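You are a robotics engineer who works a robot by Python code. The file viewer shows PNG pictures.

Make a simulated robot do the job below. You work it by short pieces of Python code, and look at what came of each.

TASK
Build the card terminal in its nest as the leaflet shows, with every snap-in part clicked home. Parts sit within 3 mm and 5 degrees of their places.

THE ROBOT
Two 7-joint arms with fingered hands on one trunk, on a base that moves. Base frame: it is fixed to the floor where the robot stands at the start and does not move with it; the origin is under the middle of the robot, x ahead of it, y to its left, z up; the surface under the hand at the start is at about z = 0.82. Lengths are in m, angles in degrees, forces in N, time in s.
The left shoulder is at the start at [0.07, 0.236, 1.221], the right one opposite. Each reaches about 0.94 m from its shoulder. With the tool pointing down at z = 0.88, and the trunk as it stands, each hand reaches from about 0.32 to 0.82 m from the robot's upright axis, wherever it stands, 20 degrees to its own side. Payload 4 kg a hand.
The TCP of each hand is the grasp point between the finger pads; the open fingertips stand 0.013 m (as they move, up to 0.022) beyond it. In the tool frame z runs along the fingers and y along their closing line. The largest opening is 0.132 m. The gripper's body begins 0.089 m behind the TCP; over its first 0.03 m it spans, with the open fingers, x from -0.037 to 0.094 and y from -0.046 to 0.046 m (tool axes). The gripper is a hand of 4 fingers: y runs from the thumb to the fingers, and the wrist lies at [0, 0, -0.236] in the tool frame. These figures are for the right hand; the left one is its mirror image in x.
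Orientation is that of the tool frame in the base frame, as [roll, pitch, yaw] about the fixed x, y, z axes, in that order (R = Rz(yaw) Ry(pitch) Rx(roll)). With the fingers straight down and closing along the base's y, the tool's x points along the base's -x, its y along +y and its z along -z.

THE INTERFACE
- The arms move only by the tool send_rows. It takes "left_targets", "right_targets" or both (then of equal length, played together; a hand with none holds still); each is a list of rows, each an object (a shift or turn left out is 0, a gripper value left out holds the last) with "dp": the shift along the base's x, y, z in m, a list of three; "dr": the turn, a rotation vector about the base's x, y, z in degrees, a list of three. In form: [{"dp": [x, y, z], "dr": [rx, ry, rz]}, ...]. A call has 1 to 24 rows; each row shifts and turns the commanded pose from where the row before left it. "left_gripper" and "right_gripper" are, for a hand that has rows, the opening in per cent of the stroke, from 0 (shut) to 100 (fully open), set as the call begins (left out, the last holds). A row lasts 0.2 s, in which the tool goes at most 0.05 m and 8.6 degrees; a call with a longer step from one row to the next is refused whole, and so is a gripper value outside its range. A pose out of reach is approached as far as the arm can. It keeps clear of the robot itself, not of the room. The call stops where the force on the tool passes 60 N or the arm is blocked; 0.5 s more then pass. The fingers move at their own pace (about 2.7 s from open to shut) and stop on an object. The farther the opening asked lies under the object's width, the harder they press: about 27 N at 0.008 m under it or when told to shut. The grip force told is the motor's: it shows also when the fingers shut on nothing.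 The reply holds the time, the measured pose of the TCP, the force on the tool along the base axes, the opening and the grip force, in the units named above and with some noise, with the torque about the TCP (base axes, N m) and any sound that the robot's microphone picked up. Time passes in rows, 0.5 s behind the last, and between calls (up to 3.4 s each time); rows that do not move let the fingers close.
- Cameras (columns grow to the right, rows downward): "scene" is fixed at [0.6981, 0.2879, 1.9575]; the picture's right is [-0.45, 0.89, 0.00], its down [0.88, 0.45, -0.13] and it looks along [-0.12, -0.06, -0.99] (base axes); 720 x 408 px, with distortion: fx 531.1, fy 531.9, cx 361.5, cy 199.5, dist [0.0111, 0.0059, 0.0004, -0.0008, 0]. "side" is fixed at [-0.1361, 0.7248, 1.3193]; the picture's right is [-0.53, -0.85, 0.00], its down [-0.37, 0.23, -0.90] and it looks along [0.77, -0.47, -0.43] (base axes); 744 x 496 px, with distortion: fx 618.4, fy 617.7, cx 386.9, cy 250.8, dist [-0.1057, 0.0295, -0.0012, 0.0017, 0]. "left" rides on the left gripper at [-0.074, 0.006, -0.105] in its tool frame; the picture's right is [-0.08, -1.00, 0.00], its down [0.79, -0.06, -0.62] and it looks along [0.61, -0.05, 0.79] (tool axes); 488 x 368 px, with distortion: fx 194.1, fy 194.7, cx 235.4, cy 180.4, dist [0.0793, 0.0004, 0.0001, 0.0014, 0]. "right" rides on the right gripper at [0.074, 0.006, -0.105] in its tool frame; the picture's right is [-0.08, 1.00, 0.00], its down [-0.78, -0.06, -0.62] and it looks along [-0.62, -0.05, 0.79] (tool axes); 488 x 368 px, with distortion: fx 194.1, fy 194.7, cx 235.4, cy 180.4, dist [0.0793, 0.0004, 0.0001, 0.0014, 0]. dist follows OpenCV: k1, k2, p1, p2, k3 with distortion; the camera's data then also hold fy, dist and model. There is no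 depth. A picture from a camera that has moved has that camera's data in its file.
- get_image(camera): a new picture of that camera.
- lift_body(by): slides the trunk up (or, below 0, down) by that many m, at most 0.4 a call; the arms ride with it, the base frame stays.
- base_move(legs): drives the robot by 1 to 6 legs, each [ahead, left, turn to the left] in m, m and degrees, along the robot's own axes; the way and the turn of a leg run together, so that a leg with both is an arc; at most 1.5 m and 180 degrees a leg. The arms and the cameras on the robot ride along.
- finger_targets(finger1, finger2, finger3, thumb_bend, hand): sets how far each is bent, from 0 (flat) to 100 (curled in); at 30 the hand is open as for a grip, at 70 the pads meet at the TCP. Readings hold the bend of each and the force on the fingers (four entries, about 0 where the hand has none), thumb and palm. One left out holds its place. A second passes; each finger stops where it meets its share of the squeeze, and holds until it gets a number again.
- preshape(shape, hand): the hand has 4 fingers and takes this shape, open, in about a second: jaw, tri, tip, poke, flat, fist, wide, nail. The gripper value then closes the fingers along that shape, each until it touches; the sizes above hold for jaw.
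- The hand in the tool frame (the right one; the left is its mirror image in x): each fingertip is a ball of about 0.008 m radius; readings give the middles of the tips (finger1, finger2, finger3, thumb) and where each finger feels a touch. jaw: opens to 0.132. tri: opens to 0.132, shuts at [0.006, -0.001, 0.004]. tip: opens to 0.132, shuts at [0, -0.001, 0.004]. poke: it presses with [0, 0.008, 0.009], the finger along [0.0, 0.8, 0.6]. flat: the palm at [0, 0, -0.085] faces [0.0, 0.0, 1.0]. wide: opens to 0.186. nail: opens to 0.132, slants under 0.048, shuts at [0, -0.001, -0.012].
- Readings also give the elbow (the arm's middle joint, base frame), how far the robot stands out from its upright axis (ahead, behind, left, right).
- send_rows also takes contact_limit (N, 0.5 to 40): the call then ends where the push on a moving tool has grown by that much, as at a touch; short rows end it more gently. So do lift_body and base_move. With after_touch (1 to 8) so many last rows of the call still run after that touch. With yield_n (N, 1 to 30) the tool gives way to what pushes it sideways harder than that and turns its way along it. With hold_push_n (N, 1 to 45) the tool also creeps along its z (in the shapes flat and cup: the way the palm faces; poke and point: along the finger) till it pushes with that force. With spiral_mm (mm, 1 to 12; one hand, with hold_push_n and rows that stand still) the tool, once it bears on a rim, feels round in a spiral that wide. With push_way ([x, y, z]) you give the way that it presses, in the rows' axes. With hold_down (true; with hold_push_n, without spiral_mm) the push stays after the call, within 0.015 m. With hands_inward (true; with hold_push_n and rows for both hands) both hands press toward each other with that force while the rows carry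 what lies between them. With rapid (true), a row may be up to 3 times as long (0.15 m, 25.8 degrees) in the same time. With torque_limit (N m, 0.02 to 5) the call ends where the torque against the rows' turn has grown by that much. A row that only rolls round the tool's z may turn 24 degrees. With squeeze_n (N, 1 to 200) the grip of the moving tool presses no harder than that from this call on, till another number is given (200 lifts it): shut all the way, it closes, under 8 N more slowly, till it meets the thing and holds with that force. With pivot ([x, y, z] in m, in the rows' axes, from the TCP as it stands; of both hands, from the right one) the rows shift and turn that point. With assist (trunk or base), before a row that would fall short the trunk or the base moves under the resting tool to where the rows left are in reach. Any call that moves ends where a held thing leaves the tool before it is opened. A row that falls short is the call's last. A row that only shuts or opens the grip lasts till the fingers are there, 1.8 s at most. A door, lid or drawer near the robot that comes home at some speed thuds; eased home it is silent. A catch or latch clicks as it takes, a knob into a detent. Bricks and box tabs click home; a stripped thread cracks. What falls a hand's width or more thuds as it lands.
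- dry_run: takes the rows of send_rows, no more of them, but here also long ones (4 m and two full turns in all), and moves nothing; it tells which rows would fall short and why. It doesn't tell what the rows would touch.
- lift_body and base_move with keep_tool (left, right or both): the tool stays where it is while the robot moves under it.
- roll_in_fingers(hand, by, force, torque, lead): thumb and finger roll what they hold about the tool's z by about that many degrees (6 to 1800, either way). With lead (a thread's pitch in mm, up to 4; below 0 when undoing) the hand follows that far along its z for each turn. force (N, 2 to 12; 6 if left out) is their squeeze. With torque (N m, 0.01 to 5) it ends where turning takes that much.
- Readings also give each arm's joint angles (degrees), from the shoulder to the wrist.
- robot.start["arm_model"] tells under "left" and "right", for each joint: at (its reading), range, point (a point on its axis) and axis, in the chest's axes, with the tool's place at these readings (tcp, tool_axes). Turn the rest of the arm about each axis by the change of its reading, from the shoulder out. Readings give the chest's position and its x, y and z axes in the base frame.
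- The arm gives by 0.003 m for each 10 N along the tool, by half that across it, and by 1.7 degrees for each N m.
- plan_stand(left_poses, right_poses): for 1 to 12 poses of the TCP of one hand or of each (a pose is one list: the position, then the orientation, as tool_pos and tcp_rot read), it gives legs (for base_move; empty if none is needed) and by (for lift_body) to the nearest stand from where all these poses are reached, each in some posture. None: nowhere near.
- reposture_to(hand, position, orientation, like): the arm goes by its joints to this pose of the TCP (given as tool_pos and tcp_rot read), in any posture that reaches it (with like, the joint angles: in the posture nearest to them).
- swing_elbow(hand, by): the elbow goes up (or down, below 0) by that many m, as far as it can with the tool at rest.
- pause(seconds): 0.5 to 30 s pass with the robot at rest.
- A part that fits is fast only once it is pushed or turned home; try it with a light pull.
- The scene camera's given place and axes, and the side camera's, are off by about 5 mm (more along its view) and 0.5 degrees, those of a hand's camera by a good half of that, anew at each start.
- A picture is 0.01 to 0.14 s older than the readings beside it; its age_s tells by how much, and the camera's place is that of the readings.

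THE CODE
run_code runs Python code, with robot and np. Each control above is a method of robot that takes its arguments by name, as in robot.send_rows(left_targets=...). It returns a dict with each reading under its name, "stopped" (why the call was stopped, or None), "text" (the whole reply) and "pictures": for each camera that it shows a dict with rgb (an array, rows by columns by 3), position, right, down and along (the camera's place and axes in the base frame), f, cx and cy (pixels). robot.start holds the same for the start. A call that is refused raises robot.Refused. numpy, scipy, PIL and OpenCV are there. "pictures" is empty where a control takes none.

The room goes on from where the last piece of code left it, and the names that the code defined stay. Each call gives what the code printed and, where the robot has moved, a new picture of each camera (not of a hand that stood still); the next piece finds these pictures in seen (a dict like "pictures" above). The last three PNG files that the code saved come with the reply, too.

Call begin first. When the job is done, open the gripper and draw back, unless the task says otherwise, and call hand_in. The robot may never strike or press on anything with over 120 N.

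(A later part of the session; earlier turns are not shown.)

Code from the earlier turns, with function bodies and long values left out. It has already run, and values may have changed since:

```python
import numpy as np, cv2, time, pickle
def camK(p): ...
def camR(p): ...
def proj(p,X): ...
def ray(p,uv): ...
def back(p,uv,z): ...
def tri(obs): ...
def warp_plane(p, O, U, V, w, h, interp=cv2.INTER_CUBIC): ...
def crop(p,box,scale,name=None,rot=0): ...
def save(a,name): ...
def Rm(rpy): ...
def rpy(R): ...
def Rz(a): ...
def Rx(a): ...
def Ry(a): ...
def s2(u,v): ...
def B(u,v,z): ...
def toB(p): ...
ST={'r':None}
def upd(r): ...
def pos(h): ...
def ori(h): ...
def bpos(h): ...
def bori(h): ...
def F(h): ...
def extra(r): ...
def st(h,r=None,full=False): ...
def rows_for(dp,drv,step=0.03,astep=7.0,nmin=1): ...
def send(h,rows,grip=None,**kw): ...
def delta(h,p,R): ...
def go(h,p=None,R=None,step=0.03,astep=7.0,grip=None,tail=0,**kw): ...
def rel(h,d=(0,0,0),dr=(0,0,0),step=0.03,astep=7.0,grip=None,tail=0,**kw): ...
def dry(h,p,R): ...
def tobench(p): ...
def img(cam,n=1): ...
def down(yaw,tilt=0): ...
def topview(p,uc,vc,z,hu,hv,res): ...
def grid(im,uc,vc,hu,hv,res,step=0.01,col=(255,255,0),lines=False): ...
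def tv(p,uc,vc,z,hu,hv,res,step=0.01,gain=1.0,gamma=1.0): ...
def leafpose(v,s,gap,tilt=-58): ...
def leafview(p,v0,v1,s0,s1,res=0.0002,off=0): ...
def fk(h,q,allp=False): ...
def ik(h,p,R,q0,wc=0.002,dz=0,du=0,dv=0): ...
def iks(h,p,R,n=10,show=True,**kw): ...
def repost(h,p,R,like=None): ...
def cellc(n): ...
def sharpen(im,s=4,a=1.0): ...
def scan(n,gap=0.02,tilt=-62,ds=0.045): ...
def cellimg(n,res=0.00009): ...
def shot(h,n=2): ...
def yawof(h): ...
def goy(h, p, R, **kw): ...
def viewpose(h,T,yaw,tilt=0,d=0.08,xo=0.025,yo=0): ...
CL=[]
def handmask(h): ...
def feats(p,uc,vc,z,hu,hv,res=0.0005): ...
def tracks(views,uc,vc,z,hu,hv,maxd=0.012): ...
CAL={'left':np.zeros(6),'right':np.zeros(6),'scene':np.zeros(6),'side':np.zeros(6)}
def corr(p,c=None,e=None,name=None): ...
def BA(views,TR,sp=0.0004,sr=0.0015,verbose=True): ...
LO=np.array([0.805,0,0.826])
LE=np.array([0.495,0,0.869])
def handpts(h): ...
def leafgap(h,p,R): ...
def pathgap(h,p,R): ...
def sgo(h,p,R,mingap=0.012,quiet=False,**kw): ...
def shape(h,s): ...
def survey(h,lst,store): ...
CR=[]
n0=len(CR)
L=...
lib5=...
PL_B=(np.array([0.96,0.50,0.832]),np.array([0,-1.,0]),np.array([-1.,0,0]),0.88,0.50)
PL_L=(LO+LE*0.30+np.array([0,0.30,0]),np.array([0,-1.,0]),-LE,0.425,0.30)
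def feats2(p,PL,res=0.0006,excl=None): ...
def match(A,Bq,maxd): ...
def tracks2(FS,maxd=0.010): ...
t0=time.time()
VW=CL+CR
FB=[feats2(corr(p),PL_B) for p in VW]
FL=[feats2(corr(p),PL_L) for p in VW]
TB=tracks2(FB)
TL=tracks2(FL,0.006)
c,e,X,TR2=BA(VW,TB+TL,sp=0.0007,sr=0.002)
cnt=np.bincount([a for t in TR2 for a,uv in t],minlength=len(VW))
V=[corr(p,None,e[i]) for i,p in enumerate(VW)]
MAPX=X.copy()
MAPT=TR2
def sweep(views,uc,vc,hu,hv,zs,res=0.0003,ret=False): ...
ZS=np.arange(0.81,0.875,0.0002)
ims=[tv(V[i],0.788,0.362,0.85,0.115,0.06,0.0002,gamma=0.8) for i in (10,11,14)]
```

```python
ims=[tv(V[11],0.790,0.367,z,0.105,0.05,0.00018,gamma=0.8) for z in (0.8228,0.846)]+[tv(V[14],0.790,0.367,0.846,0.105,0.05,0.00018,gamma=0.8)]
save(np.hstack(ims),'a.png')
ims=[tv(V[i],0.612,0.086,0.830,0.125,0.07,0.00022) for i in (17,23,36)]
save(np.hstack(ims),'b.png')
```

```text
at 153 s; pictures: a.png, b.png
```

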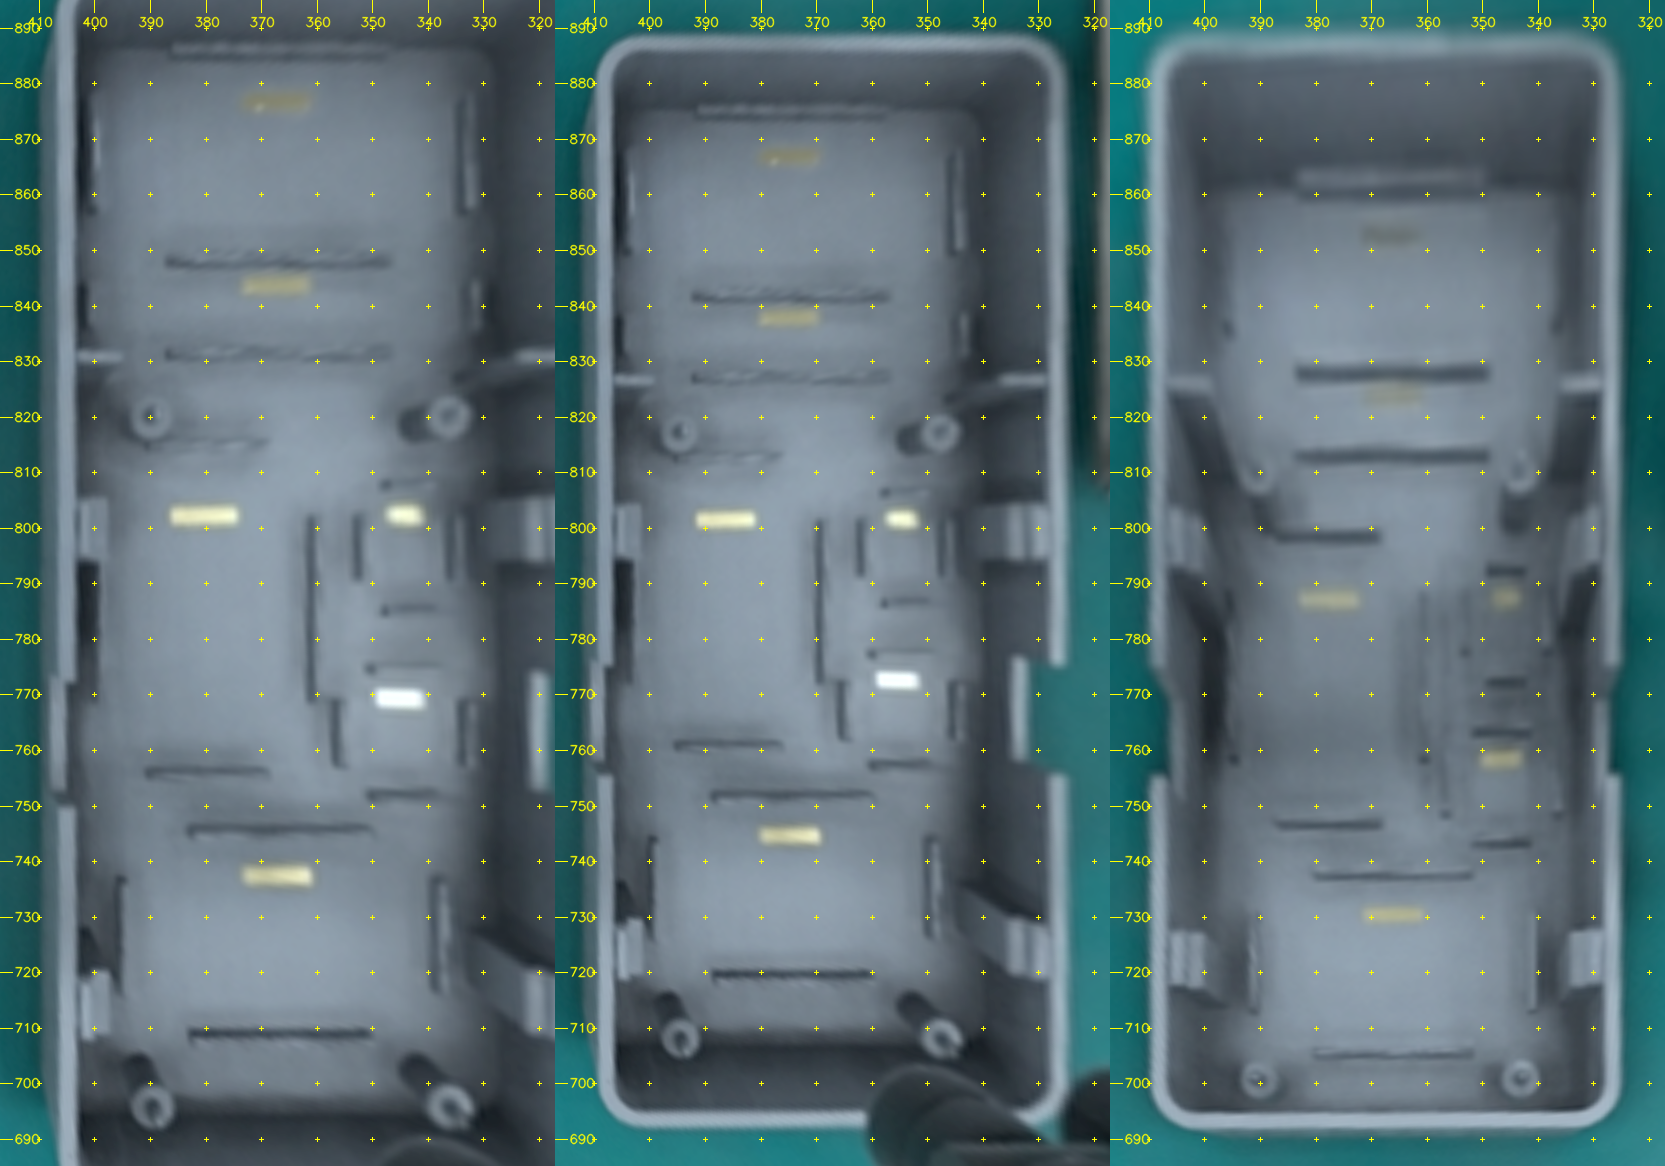

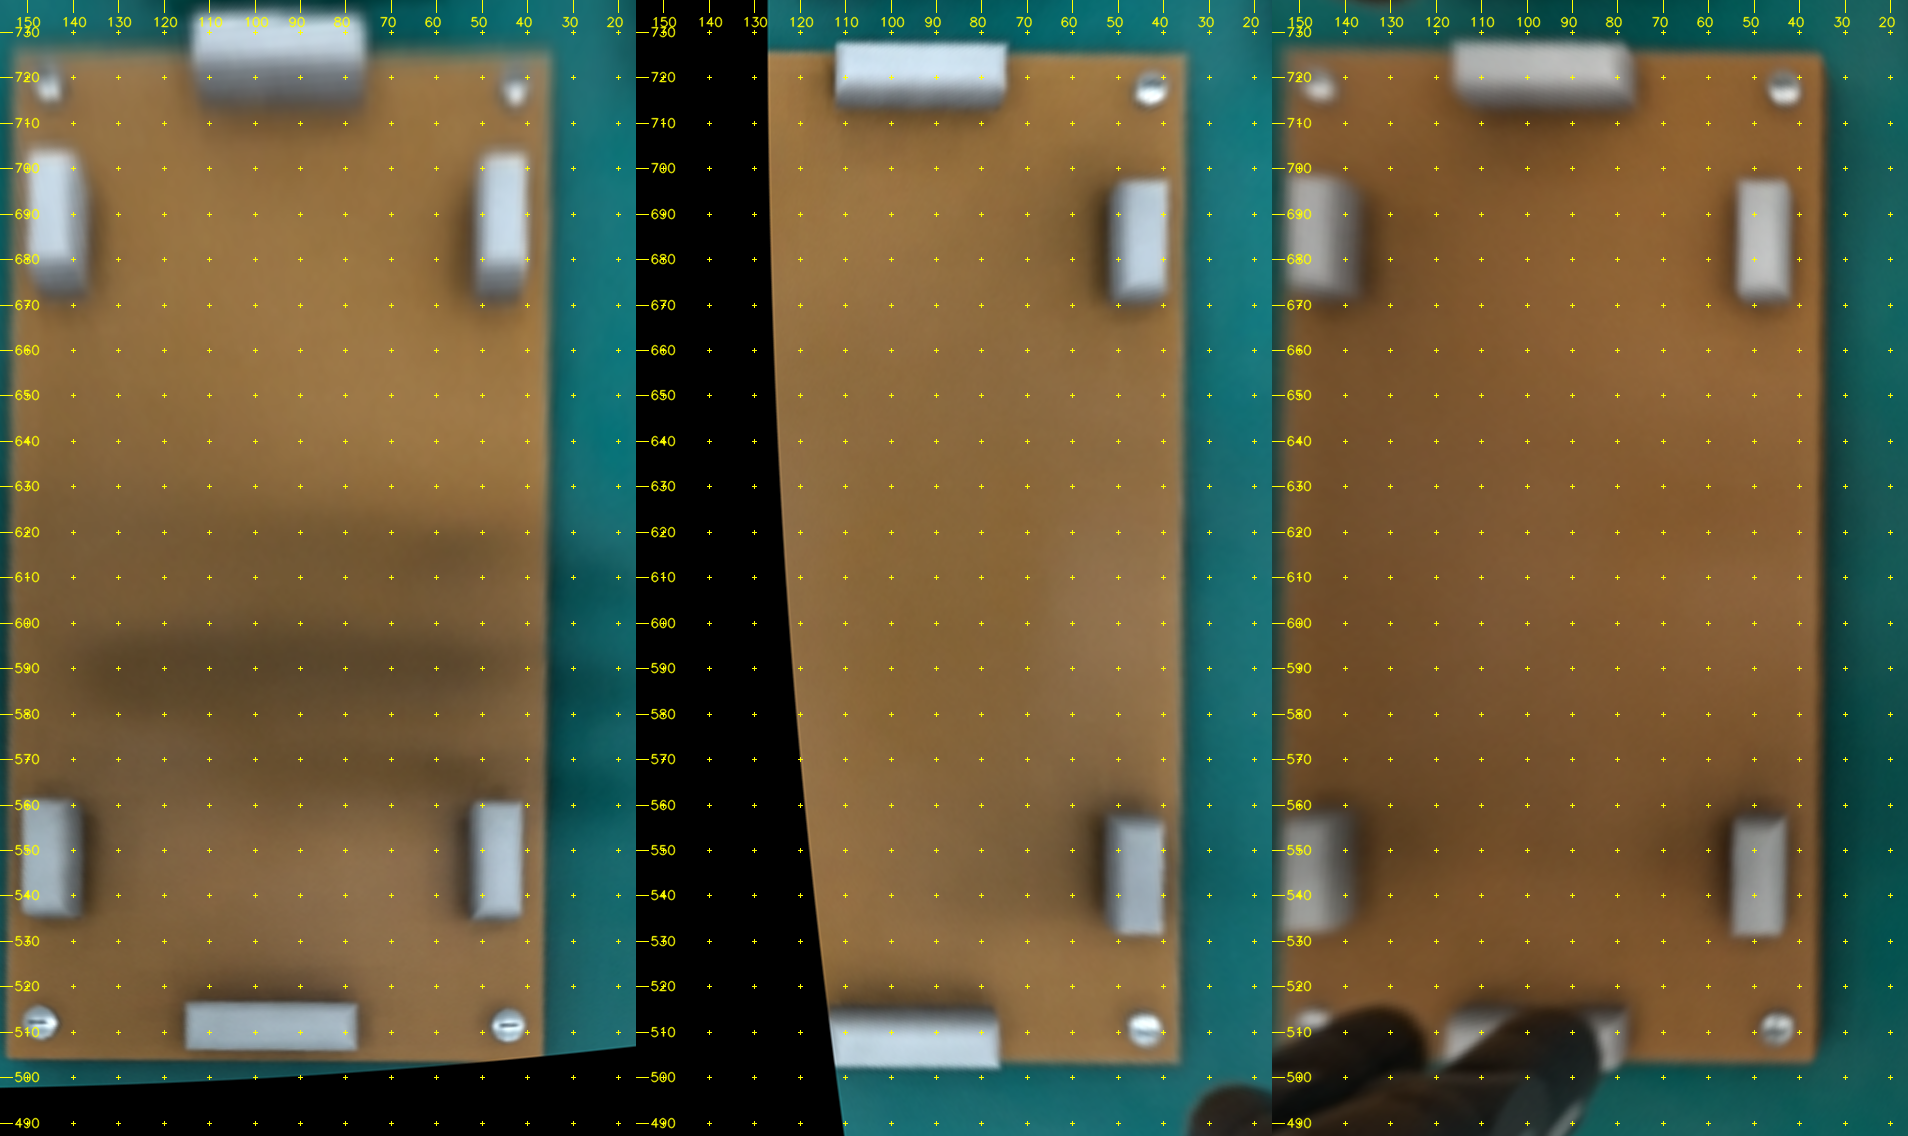

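```python
NEST=np.array([0.6144,0.0948]); NYAW=-0.44
def camlook(h,T,heading,tilt,d,row=180):
    """pose so that the camera sees T at picture row 'row', d away; heading: where the camera looks (deg, bench); tilt: fingers swung that way from straight down"""
    s=-1 if h=='left' else 1
    yaw=heading if h=='left' else heading+180
    R=Rz(yaw)@Ry(s*tilt)@Rx(180)
    a=np.radians(38.1)+np.arctan((row-180)/200.)
    c=np.array([s*0.074,0.006,-0.105])+d*np.array([-s*np.sin(a),-0.03,np.cos(a)])
    return np.array(T)-R@c,R
def shot(h,n=2):
    p=img(h,n); p['tcp']=bpos(h); p['R']=bori(h); p['hand']=h; p['tips']=np.array(ST['r'][h+'_fingertips']); p['t']=ST['r']['time']; return corr(p)
def grip(h,w,n=3,**kw):
    return send(h,[{'dp':[0,0,0]}]*n,grip=np.clip(w/0.132*100,0,100),**kw)
sgo('right',[0.62,-0.2,0.97],down(270),astep=8)
sgo('left',[0.61,0.16,0.93],down(-90))
p,R=camlook('right',[0.61,0.16,0.94],90,45,0.23)
print(p); sgo('right',p,R,astep=8); st('right',full=True)
ims=[]; TIPS={}
for sh in ('nail','tip'):
    shape('left',sh)
    for w in (0.09,0.06,0.04,0.02,0.0):
        grip('left',w,n=5)
        r=ST['r']; print(sh,w,r['left_grip_width'],r['left_fingertips'],r['left_bend'])
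        if w in (0.06,0.04,0.02,0.0):
            q=shot('right',1); q2=shot('left',1)
            ims.append(np.vstack([warp_plane(q,[0.61+0.06,0.16,1.01],[-0.00025,0,0],[0,0,-0.00025],480,420),crop(q2,(115,90,355,300),2)]))
save(np.hstack(ims[:4]),'a.png'); save(np.hstack(ims[4:]),'b.png')
```

```text
R t 155.6 uvz [ 0.6191 -0.2006  0.9715] rpy [-179.9    0.4  -90.1] F [-0.5 -0.1 -0.3] w 0.132 g 0.0 ff [0.0, 0.0, 0.1, 0.1, 0.1, 0.0] | stop: None ["right joints allow a turn about the tool's z of: [200.0, -150.0]"]
L t 158.2 uvz [0.6104 0.1577 0.9298] rpy [-179.9   -0.1  -90.2] F [-0.5  0.3 -0.2] w 0.1317 g 0.0 ff [0.1, 0.0, 0.0, 0.1, 0.0, 0.0] | stop: None ["left joints allow a turn about the tool's z of: [170.0, -190.0]"]
[0.6091 0.0582 0.9457]
R t 160.7 uvz [0.6091 0.058  0.9441] rpy [-179.9   44.7  -90.1] F [ 0.6 -0.  -0.2] w 0.132 g 0.2 ff [0.0, 0.0, 0.0, 0.0, 0.0, 0.0] | stop: None ["right joints allow a turn about the tool's z of: [200.0, -170.0]"]
R t 160.7 uvz [0.6091 0.058  0.9441] rpy [-179.9   44.7  -90.1] F [ 0.6 -0.  -0.2] w 0.132 g 0.2 ff [0.0, 0.0, 0.0, 0.0, 0.0, 0.0] | stop: None ["right joints allow a turn about the tool's z of: [200.0, -170.0]"]
   joints [97.2, 40.0, -109.5, 107.0, -31.8, 17.0, -17.0] elbow [ 0.441 -0.388  1.249] tips [[0.0226, 0.0731, 0.0054], [0.0006, 0.0742, 0.0049], [-0.023, 0.0741, 0.0053], [-0.0003, -0.075, 0.0046]] bend [30.0, 30.0, 30.0, 30.0] T [0.01, -0.03, -0.01]
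nail 0.09 0.0891 [[-0.0231, 0.1017, -0.0125], [-0.0001, 0.0533, 0.0052], [0.0228, 0.1022, -0.0127], [-0.0002, -0.0549, 0.0023]] [1.0, 43.0, 1.0, 43.0]
nail 0.06 0.0599 [[-0.0228, 0.1006, -0.0106], [-0.0002, 0.0387, -0.0031], [0.0228, 0.1022, -0.0127], [-0.0009, -0.0388, -0.0041]] [3.0, 53.0, 1.0, 42.0]
nail 0.04 0.0397 [[-0.023, 0.1021, -0.0113], [-0.0001, 0.029, -0.0108], [0.023, 0.1017, -0.0108], [-0.0003, -0.0301, -0.0114]] [1.0, 62.0, 1.0, 44.0]
nail 0.02 0.0195 [[-0.0237, 0.101, -0.0107], [0.0, 0.018, -0.0117], [0.0232, 0.0997, -0.0104], [0.0001, -0.0213, -0.0123]] [2.0, 70.0, 2.0, 53.0]
nail 0.0 0.0 [[-0.0236, 0.0854, -0.0002], [0.0001, 0.003, -0.0117], [0.0229, 0.0819, 0.0025], [0.0006, -0.0084, -0.0142]] [18.0, 77.0, 22.0, 90.0]
tip 0.09 0.0906 [[-0.0221, 0.0992, -0.0086], [0.0004, 0.0531, 0.0046], [0.0232, 0.0971, -0.0081], [-0.0002, -0.0548, 0.0035]] [4.0, 43.0, 5.0, 43.0]
tip 0.06 0.0605 [[-0.0228, 0.0996, -0.0098], [-0.0002, 0.0384, 0.005], [0.0229, 0.1034, -0.0125], [0.0003, -0.0398, 0.0034]] [3.0, 52.0, 1.0, 52.0]
tip 0.04 0.0404 [[-0.0225, 0.1018, -0.0123], [-0.0007, 0.0281, 0.0052], [0.0236, 0.1018, -0.0124], [0.0005, -0.0296, 0.003]] [1.0, 58.0, 2.0, 58.0]
tip 0.02 0.0202 [[-0.0232, 0.1021, -0.0101], [-0.0006, 0.0174, 0.0046], [0.0232, 0.1035, -0.0129], [-0.0009, -0.0199, 0.0035]] [1.0, 64.0, 1.0, 64.0]
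tip 0.0 0.0001 [[-0.0233, 0.0894, -0.0011], [0.0004, 0.0052, 0.0048], [0.0232, 0.0811, 0.0012], [0.0005, -0.0062, 0.0022]] [15.0, 71.0, 23.0, 71.0]
at 184 s; pictures: scene, right, left, side, a.png, b.png
```

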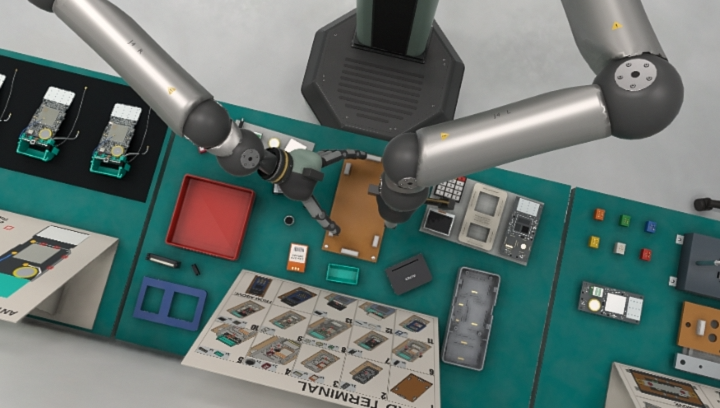

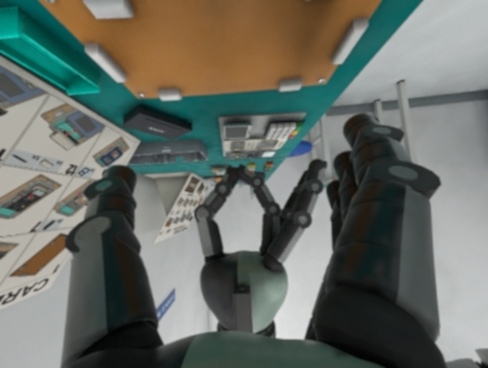

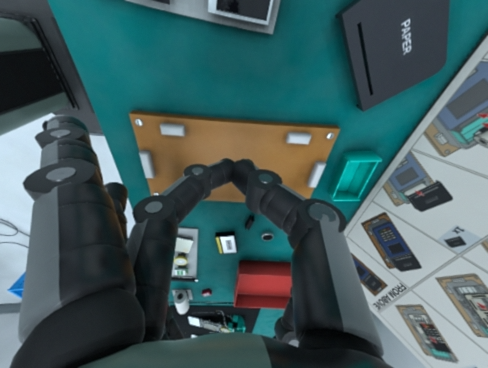

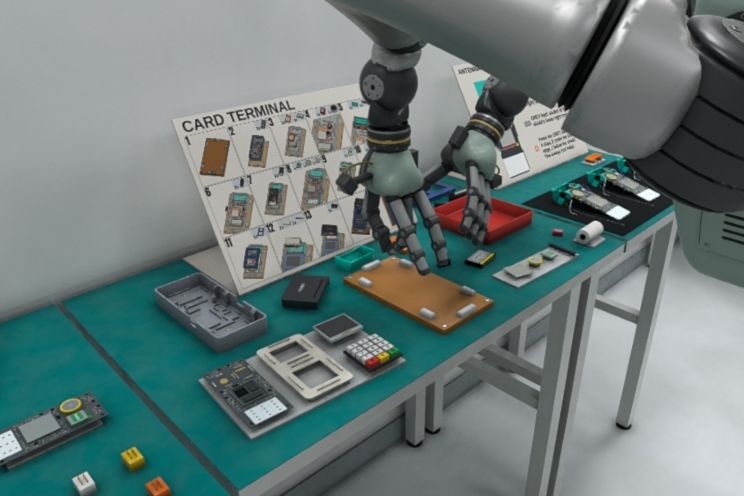

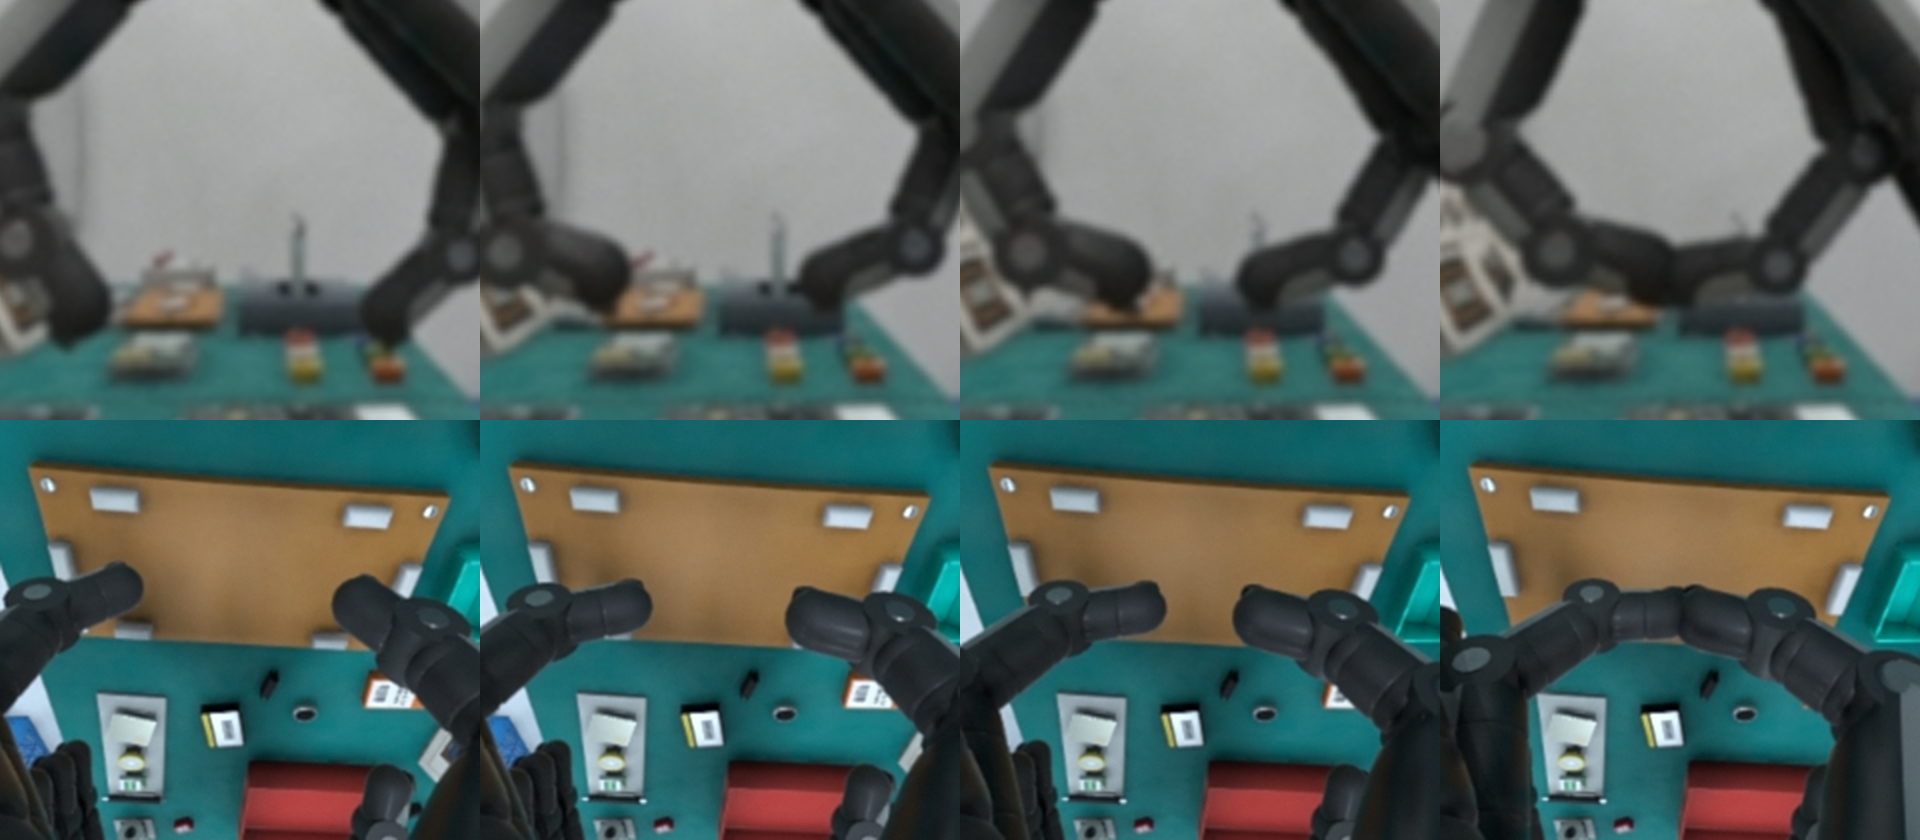

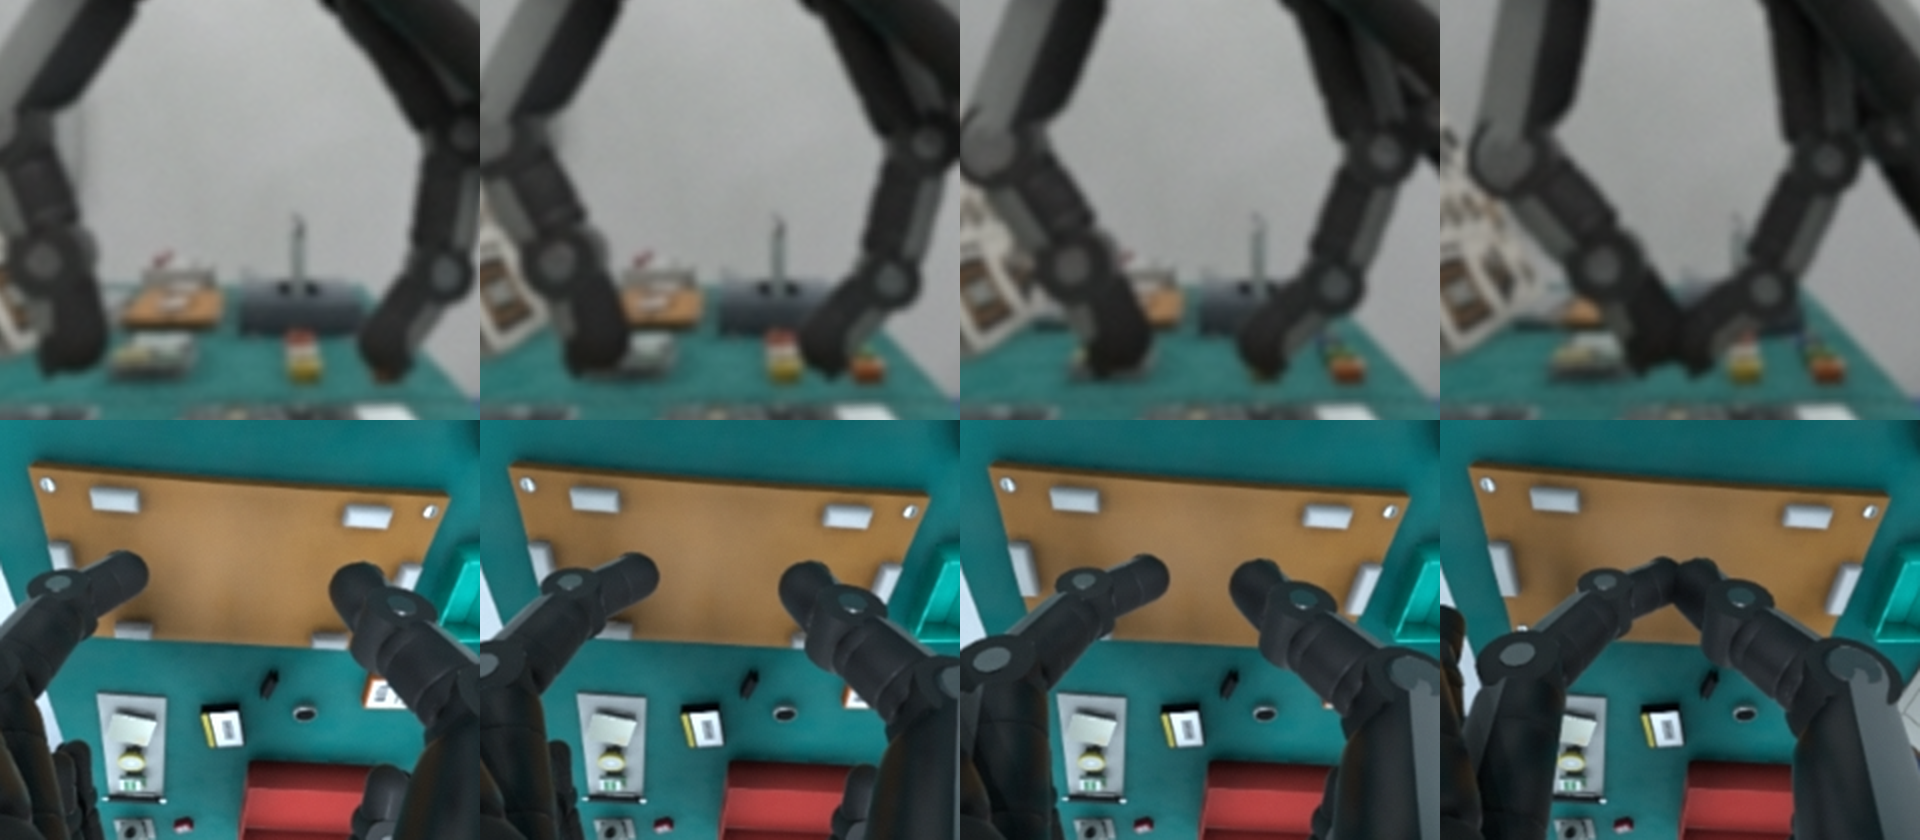

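```python
sgo('right',[0.60,-0.15,0.97],down(270),astep=8)
shape('left','jaw'); grip('left',0.108,n=2)
sgo('left',[0.70,0.375,0.93],down(-170),astep=8)
sgo('left',[0.797,0.3674,0.875],down(180),mingap=0.005); st('left',full=True)
print(pathgap('left',[0.797,0.3674,0.839],down(180)))
q=shot('left')
def marks(im,uc,vc,hu,hv,res,pts,col=(255,0,0),r=0.008):
    for P in pts:
        c=(int(round((vc+hv-P[1])/res*8)),int(round((uc+hu-P[0])/res*8)))
        cv2.circle(im,c,int(r/res*8),col,1,cv2.LINE_AA,3)
    return im
def tipsw(h): return bpos(h)+np.array(ST['r'][h+'_fingertips'])@bori(h).T
im=tv(q,0.79,0.367,0.846,0.11,0.08,0.00025); marks(im,0.79,0.367,0.11,0.08,0.00025,tipsw('left')); save(im,'a.png')
```

```text
R t 186.3 uvz [ 0.6002 -0.1488  0.97  ] rpy [-179.8    0.1  -89.8] F [-0.9 -0.7  0.1] w 0.132 g 0.2 ff [0.0, 0.1, 0.1, 0.0, 0.0, 0.0] | stop: None ["right joints allow a turn about the tool's z of: [190.0, -160.0]"]
L t 191.4 uvz [0.7    0.3776 0.9306] rpy [-179.8    0.3 -169.8] F [-0.1  0.4 -0.6] w 0.108 g 0.1 ff [0.1, 0.1, 0.0, 0.0, 0.0, 0.1] | stop: None ["left joints allow a turn about the tool's z of: [50.0, -300.0]"]
L t 193.5 uvz [0.7958 0.3651 0.8757] rpy [-179.9   -0.1 -179.9] F [-0.3  0.7 -0.3] w 0.108 g 0.1 ff [0.0, 0.0, 0.0, 0.1, 0.0, 0.0] | stop: None ["left joints allow a turn about the tool's z of: [30.0, -340.0]"]
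L t 193.5 uvz [0.7958 0.3651 0.8757] rpy [-179.9   -0.1 -179.9] F [-0.3  0.7 -0.3] w 0.108 g 0.1 ff [0.0, 0.0, 0.0, 0.1, 0.0, 0.0] | stop: None ["left joints allow a turn about the tool's z of: [30.0, -340.0]"]
   joints [99.3, 16.6, -138.3, 41.6, -62.7, 39.1, -148.8] elbow [0.5   0.361 1.257] tips [[-0.023, 0.0621, 0.0054], [-0.0001, 0.0622, 0.0055], [0.0226, 0.062, 0.0062], [0.0003, -0.0637, 0.0041]] bend [37.0, 37.0, 37.0, 38.0] T [-0.01, 0.01, -0.01]
0.0035328596593115994
at 193 s; pictures: scene, right, left, side, a.png
```

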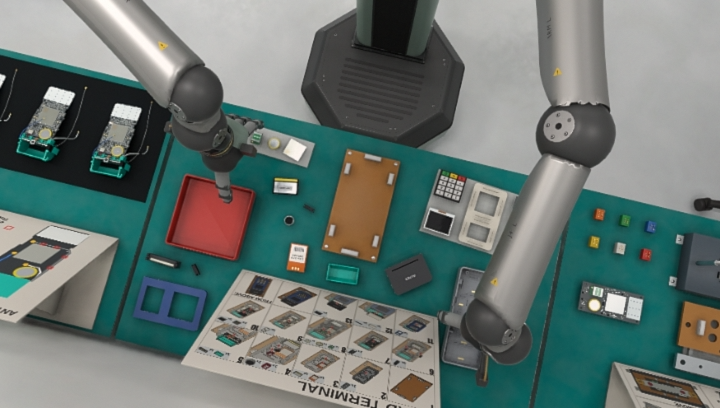

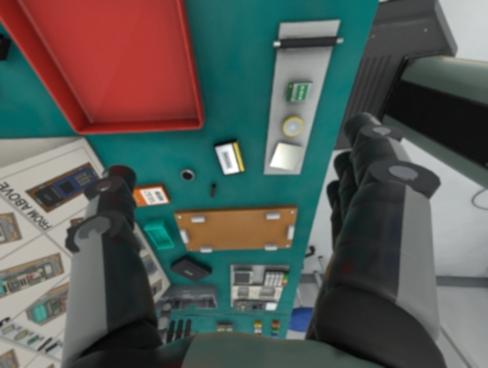

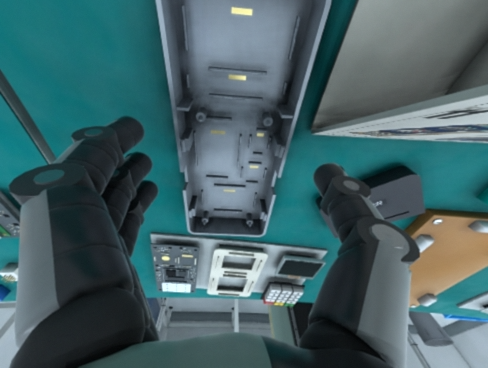

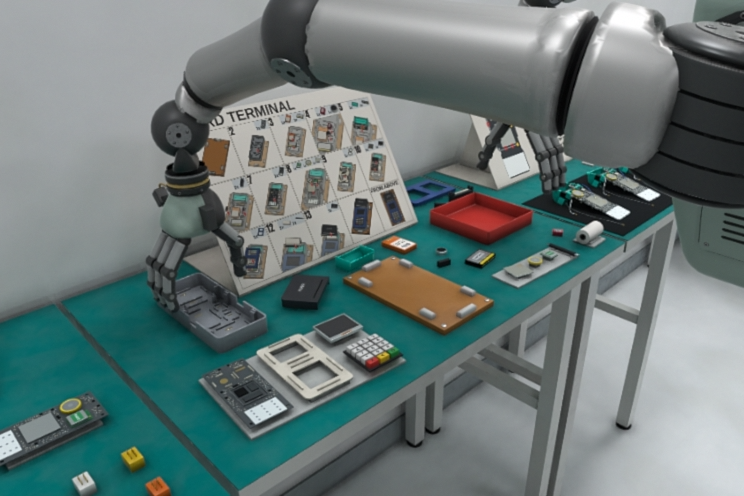

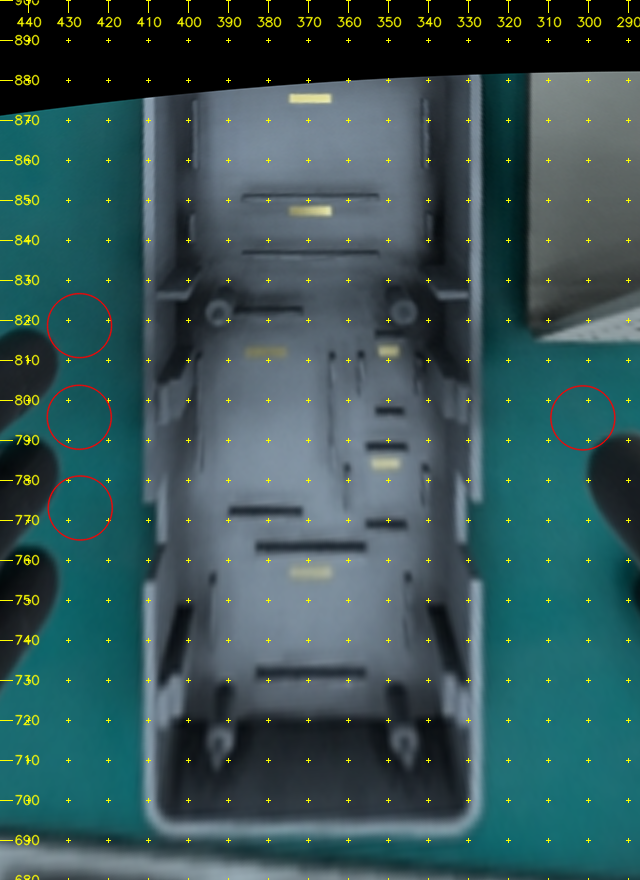

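```python
grip('left',0.100,n=2)
rel('left',[0.792-0.7958,0.3689-0.3651,0],tail=1); st('left')
rel('left',[0,0,0.8385-0.8757],step=0.008,contact_limit=3); st('left')
r=grip('left',0.0,n=6,squeeze_n=12); st('left',full=True)
Q1=shot('left')
save(tv(Q1,0.79,0.367,0.846,0.11,0.08,0.00025),'a.png')
```

```text
L t 195.3 uvz [0.793  0.3694 0.8747] rpy [-179.9   -0.2 -179.9] F [ 0.7 -0.4 -0.2] w 0.0985 g 0.0 ff [0.0, 0.0, 0.1, 0.0, 0.1, 0.0] | stop: None ["left joints allow a turn about the tool's z of: [30.0, -350.0]"]
L t 197.4 uvz [0.7922 0.3701 0.8377] rpy [-179.9   -0.2 -180. ] F [-0.6  0.6 -0.3] w 0.0985 g 0.1 ff [0.0, 0.0, 0.0, 0.1, 0.1, 0.1] | stop: None ["left joints allow a turn about the tool's z of: [30.0, -340.0]"]
L t 199.6 uvz [0.7923 0.37   0.8376] rpy [-179.9   -0.2 -179.9] F [ 0.6 -0.5 -0.2] w 0.0758 g 11.8 ff [4.6, 4.0, 4.4, 0.1, 13.1, 0.1] | stop: None ["left joints allow a turn about the tool's z of: [30.0, -340.0]"]
   joints [95.6, 17.1, -137.9, 41.0, -59.6, 37.2, -147.8] elbow [0.498 0.362 1.232] tips [[-0.0235, 0.045, 0.0051], [0.0001, 0.0446, 0.0049], [0.0232, 0.0453, 0.0047], [0.0, -0.0516, 0.0035]] bend [48.0, 48.0, 48.0, 46.0] T [0.02, 0.03, 0.0]
at 200 s; pictures: scene, left, side, a.png
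```

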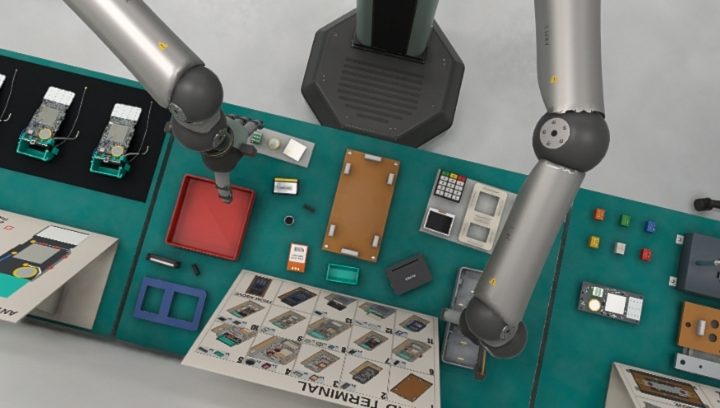

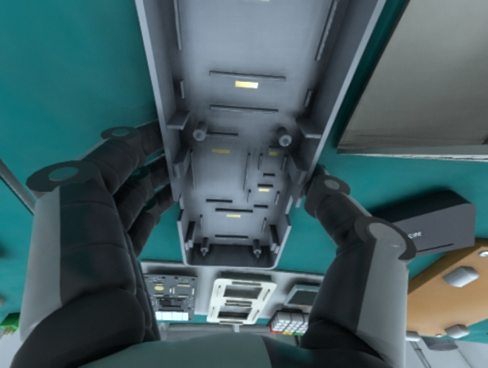

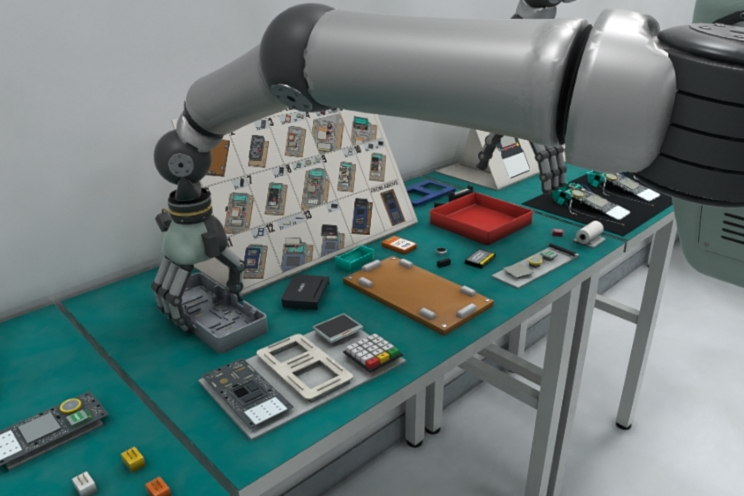

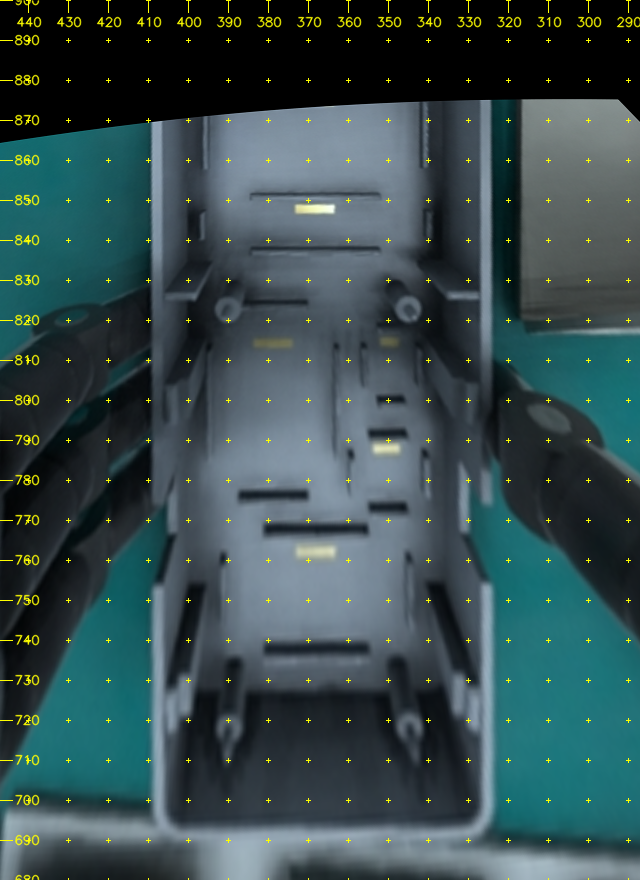

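```python
rel('left',[0,0.003,0.045],step=0.008); st('left')
Q2=shot('left',1)
sgo('left',[0.63,0.36,0.885],down(180),step=0.02)
sgo('left',[0.6164,0.098,0.885],down(180+NYAW),step=0.02)
sgo('left',[0.6164,0.098,0.862],down(180+NYAW),step=0.01)
Q3=shot('left')
def totool(p):
    q=dict(p); R=p['R']
    q['position']=(p['position']-p['tcp'])@R
    for k in ('right','down','along'): q[k]=np.array(p[k])@R
    return q
p,R=camlook('right',[0.6144,0.07,0.835],90,25,0.21,row=150); print(p)
sgo('right',p,R)
Q4=shot('right')
save(np.hstack([Q1['rgb'],Q2['rgb'],Q3['rgb']]),'a.png')
zr=0.846+bpos('left')[2]-0.8376
save(np.hstack([tv(Q3,0.614,0.095,zr,0.12,0.07,0.00025),tv(Q4,0.614,0.095,zr,0.12,0.07,0.00025),tv(Q4,0.614,0.095,0.83,0.12,0.07,0.00025)]),'b.png')
```

```text
L t 201.2 uvz [0.7928 0.3735 0.8818] rpy [-179.9   -0.2 -179.9] F [ 0.2 -0.5 -0.5] w 0.0757 g 12.4 ff [4.6, 4.1, 4.5, 0.1, 13.2, 0.0] | stop: None ["left joints allow a turn about the tool's z of: [30.0, -350.0]"]
L t 204.4 uvz [0.6294 0.3599 0.887 ] rpy [ 179.5    0.1 -179.9] F [ 0.3 -0.4  0.2] w 0.0757 g 11.7 ff [4.6, 4.0, 4.4, 0.0, 13.0, 0.0] | stop: None ["left joints allow a turn about the tool's z of: [50.0, -300.0]"]
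L t 207.8 uvz [0.6172 0.0972 0.8845] rpy [-179.7    0.2  179.6] F [ 0.2  0.4 -1. ] w 0.0757 g 12.1 ff [4.6, 4.0, 4.6, 0.1, 13.0, 0.0] | stop: None ["left joints allow a turn about the tool's z of: [80.0, -280.0]"]
L t 208.9 uvz [0.6162 0.0993 0.8616] rpy [179.8  -0.5 179.5] F [-0.2  0.4 -0.2] w 0.0757 g 11.9 ff [4.6, 4.0, 4.4, 0.0, 13.2, 0.0] | stop: None ["left joints allow a turn about the tool's z of: [80.0, -280.0]"]
[0.6141 0.0103 0.8929]
R t 210.6 uvz [0.615  0.0105 0.8907] rpy [179.9  24.9 -90.2] F [ 0.7 -0.3  0.8] w 0.132 g 0.0 ff [0.0, 0.1, 0.0, 0.1, 0.0, 0.0] | stop: None ["right joints allow a turn about the tool's z of: [200.0, -170.0]"]
at 211 s; pictures: scene, right, left, side, a.png, b.png
```

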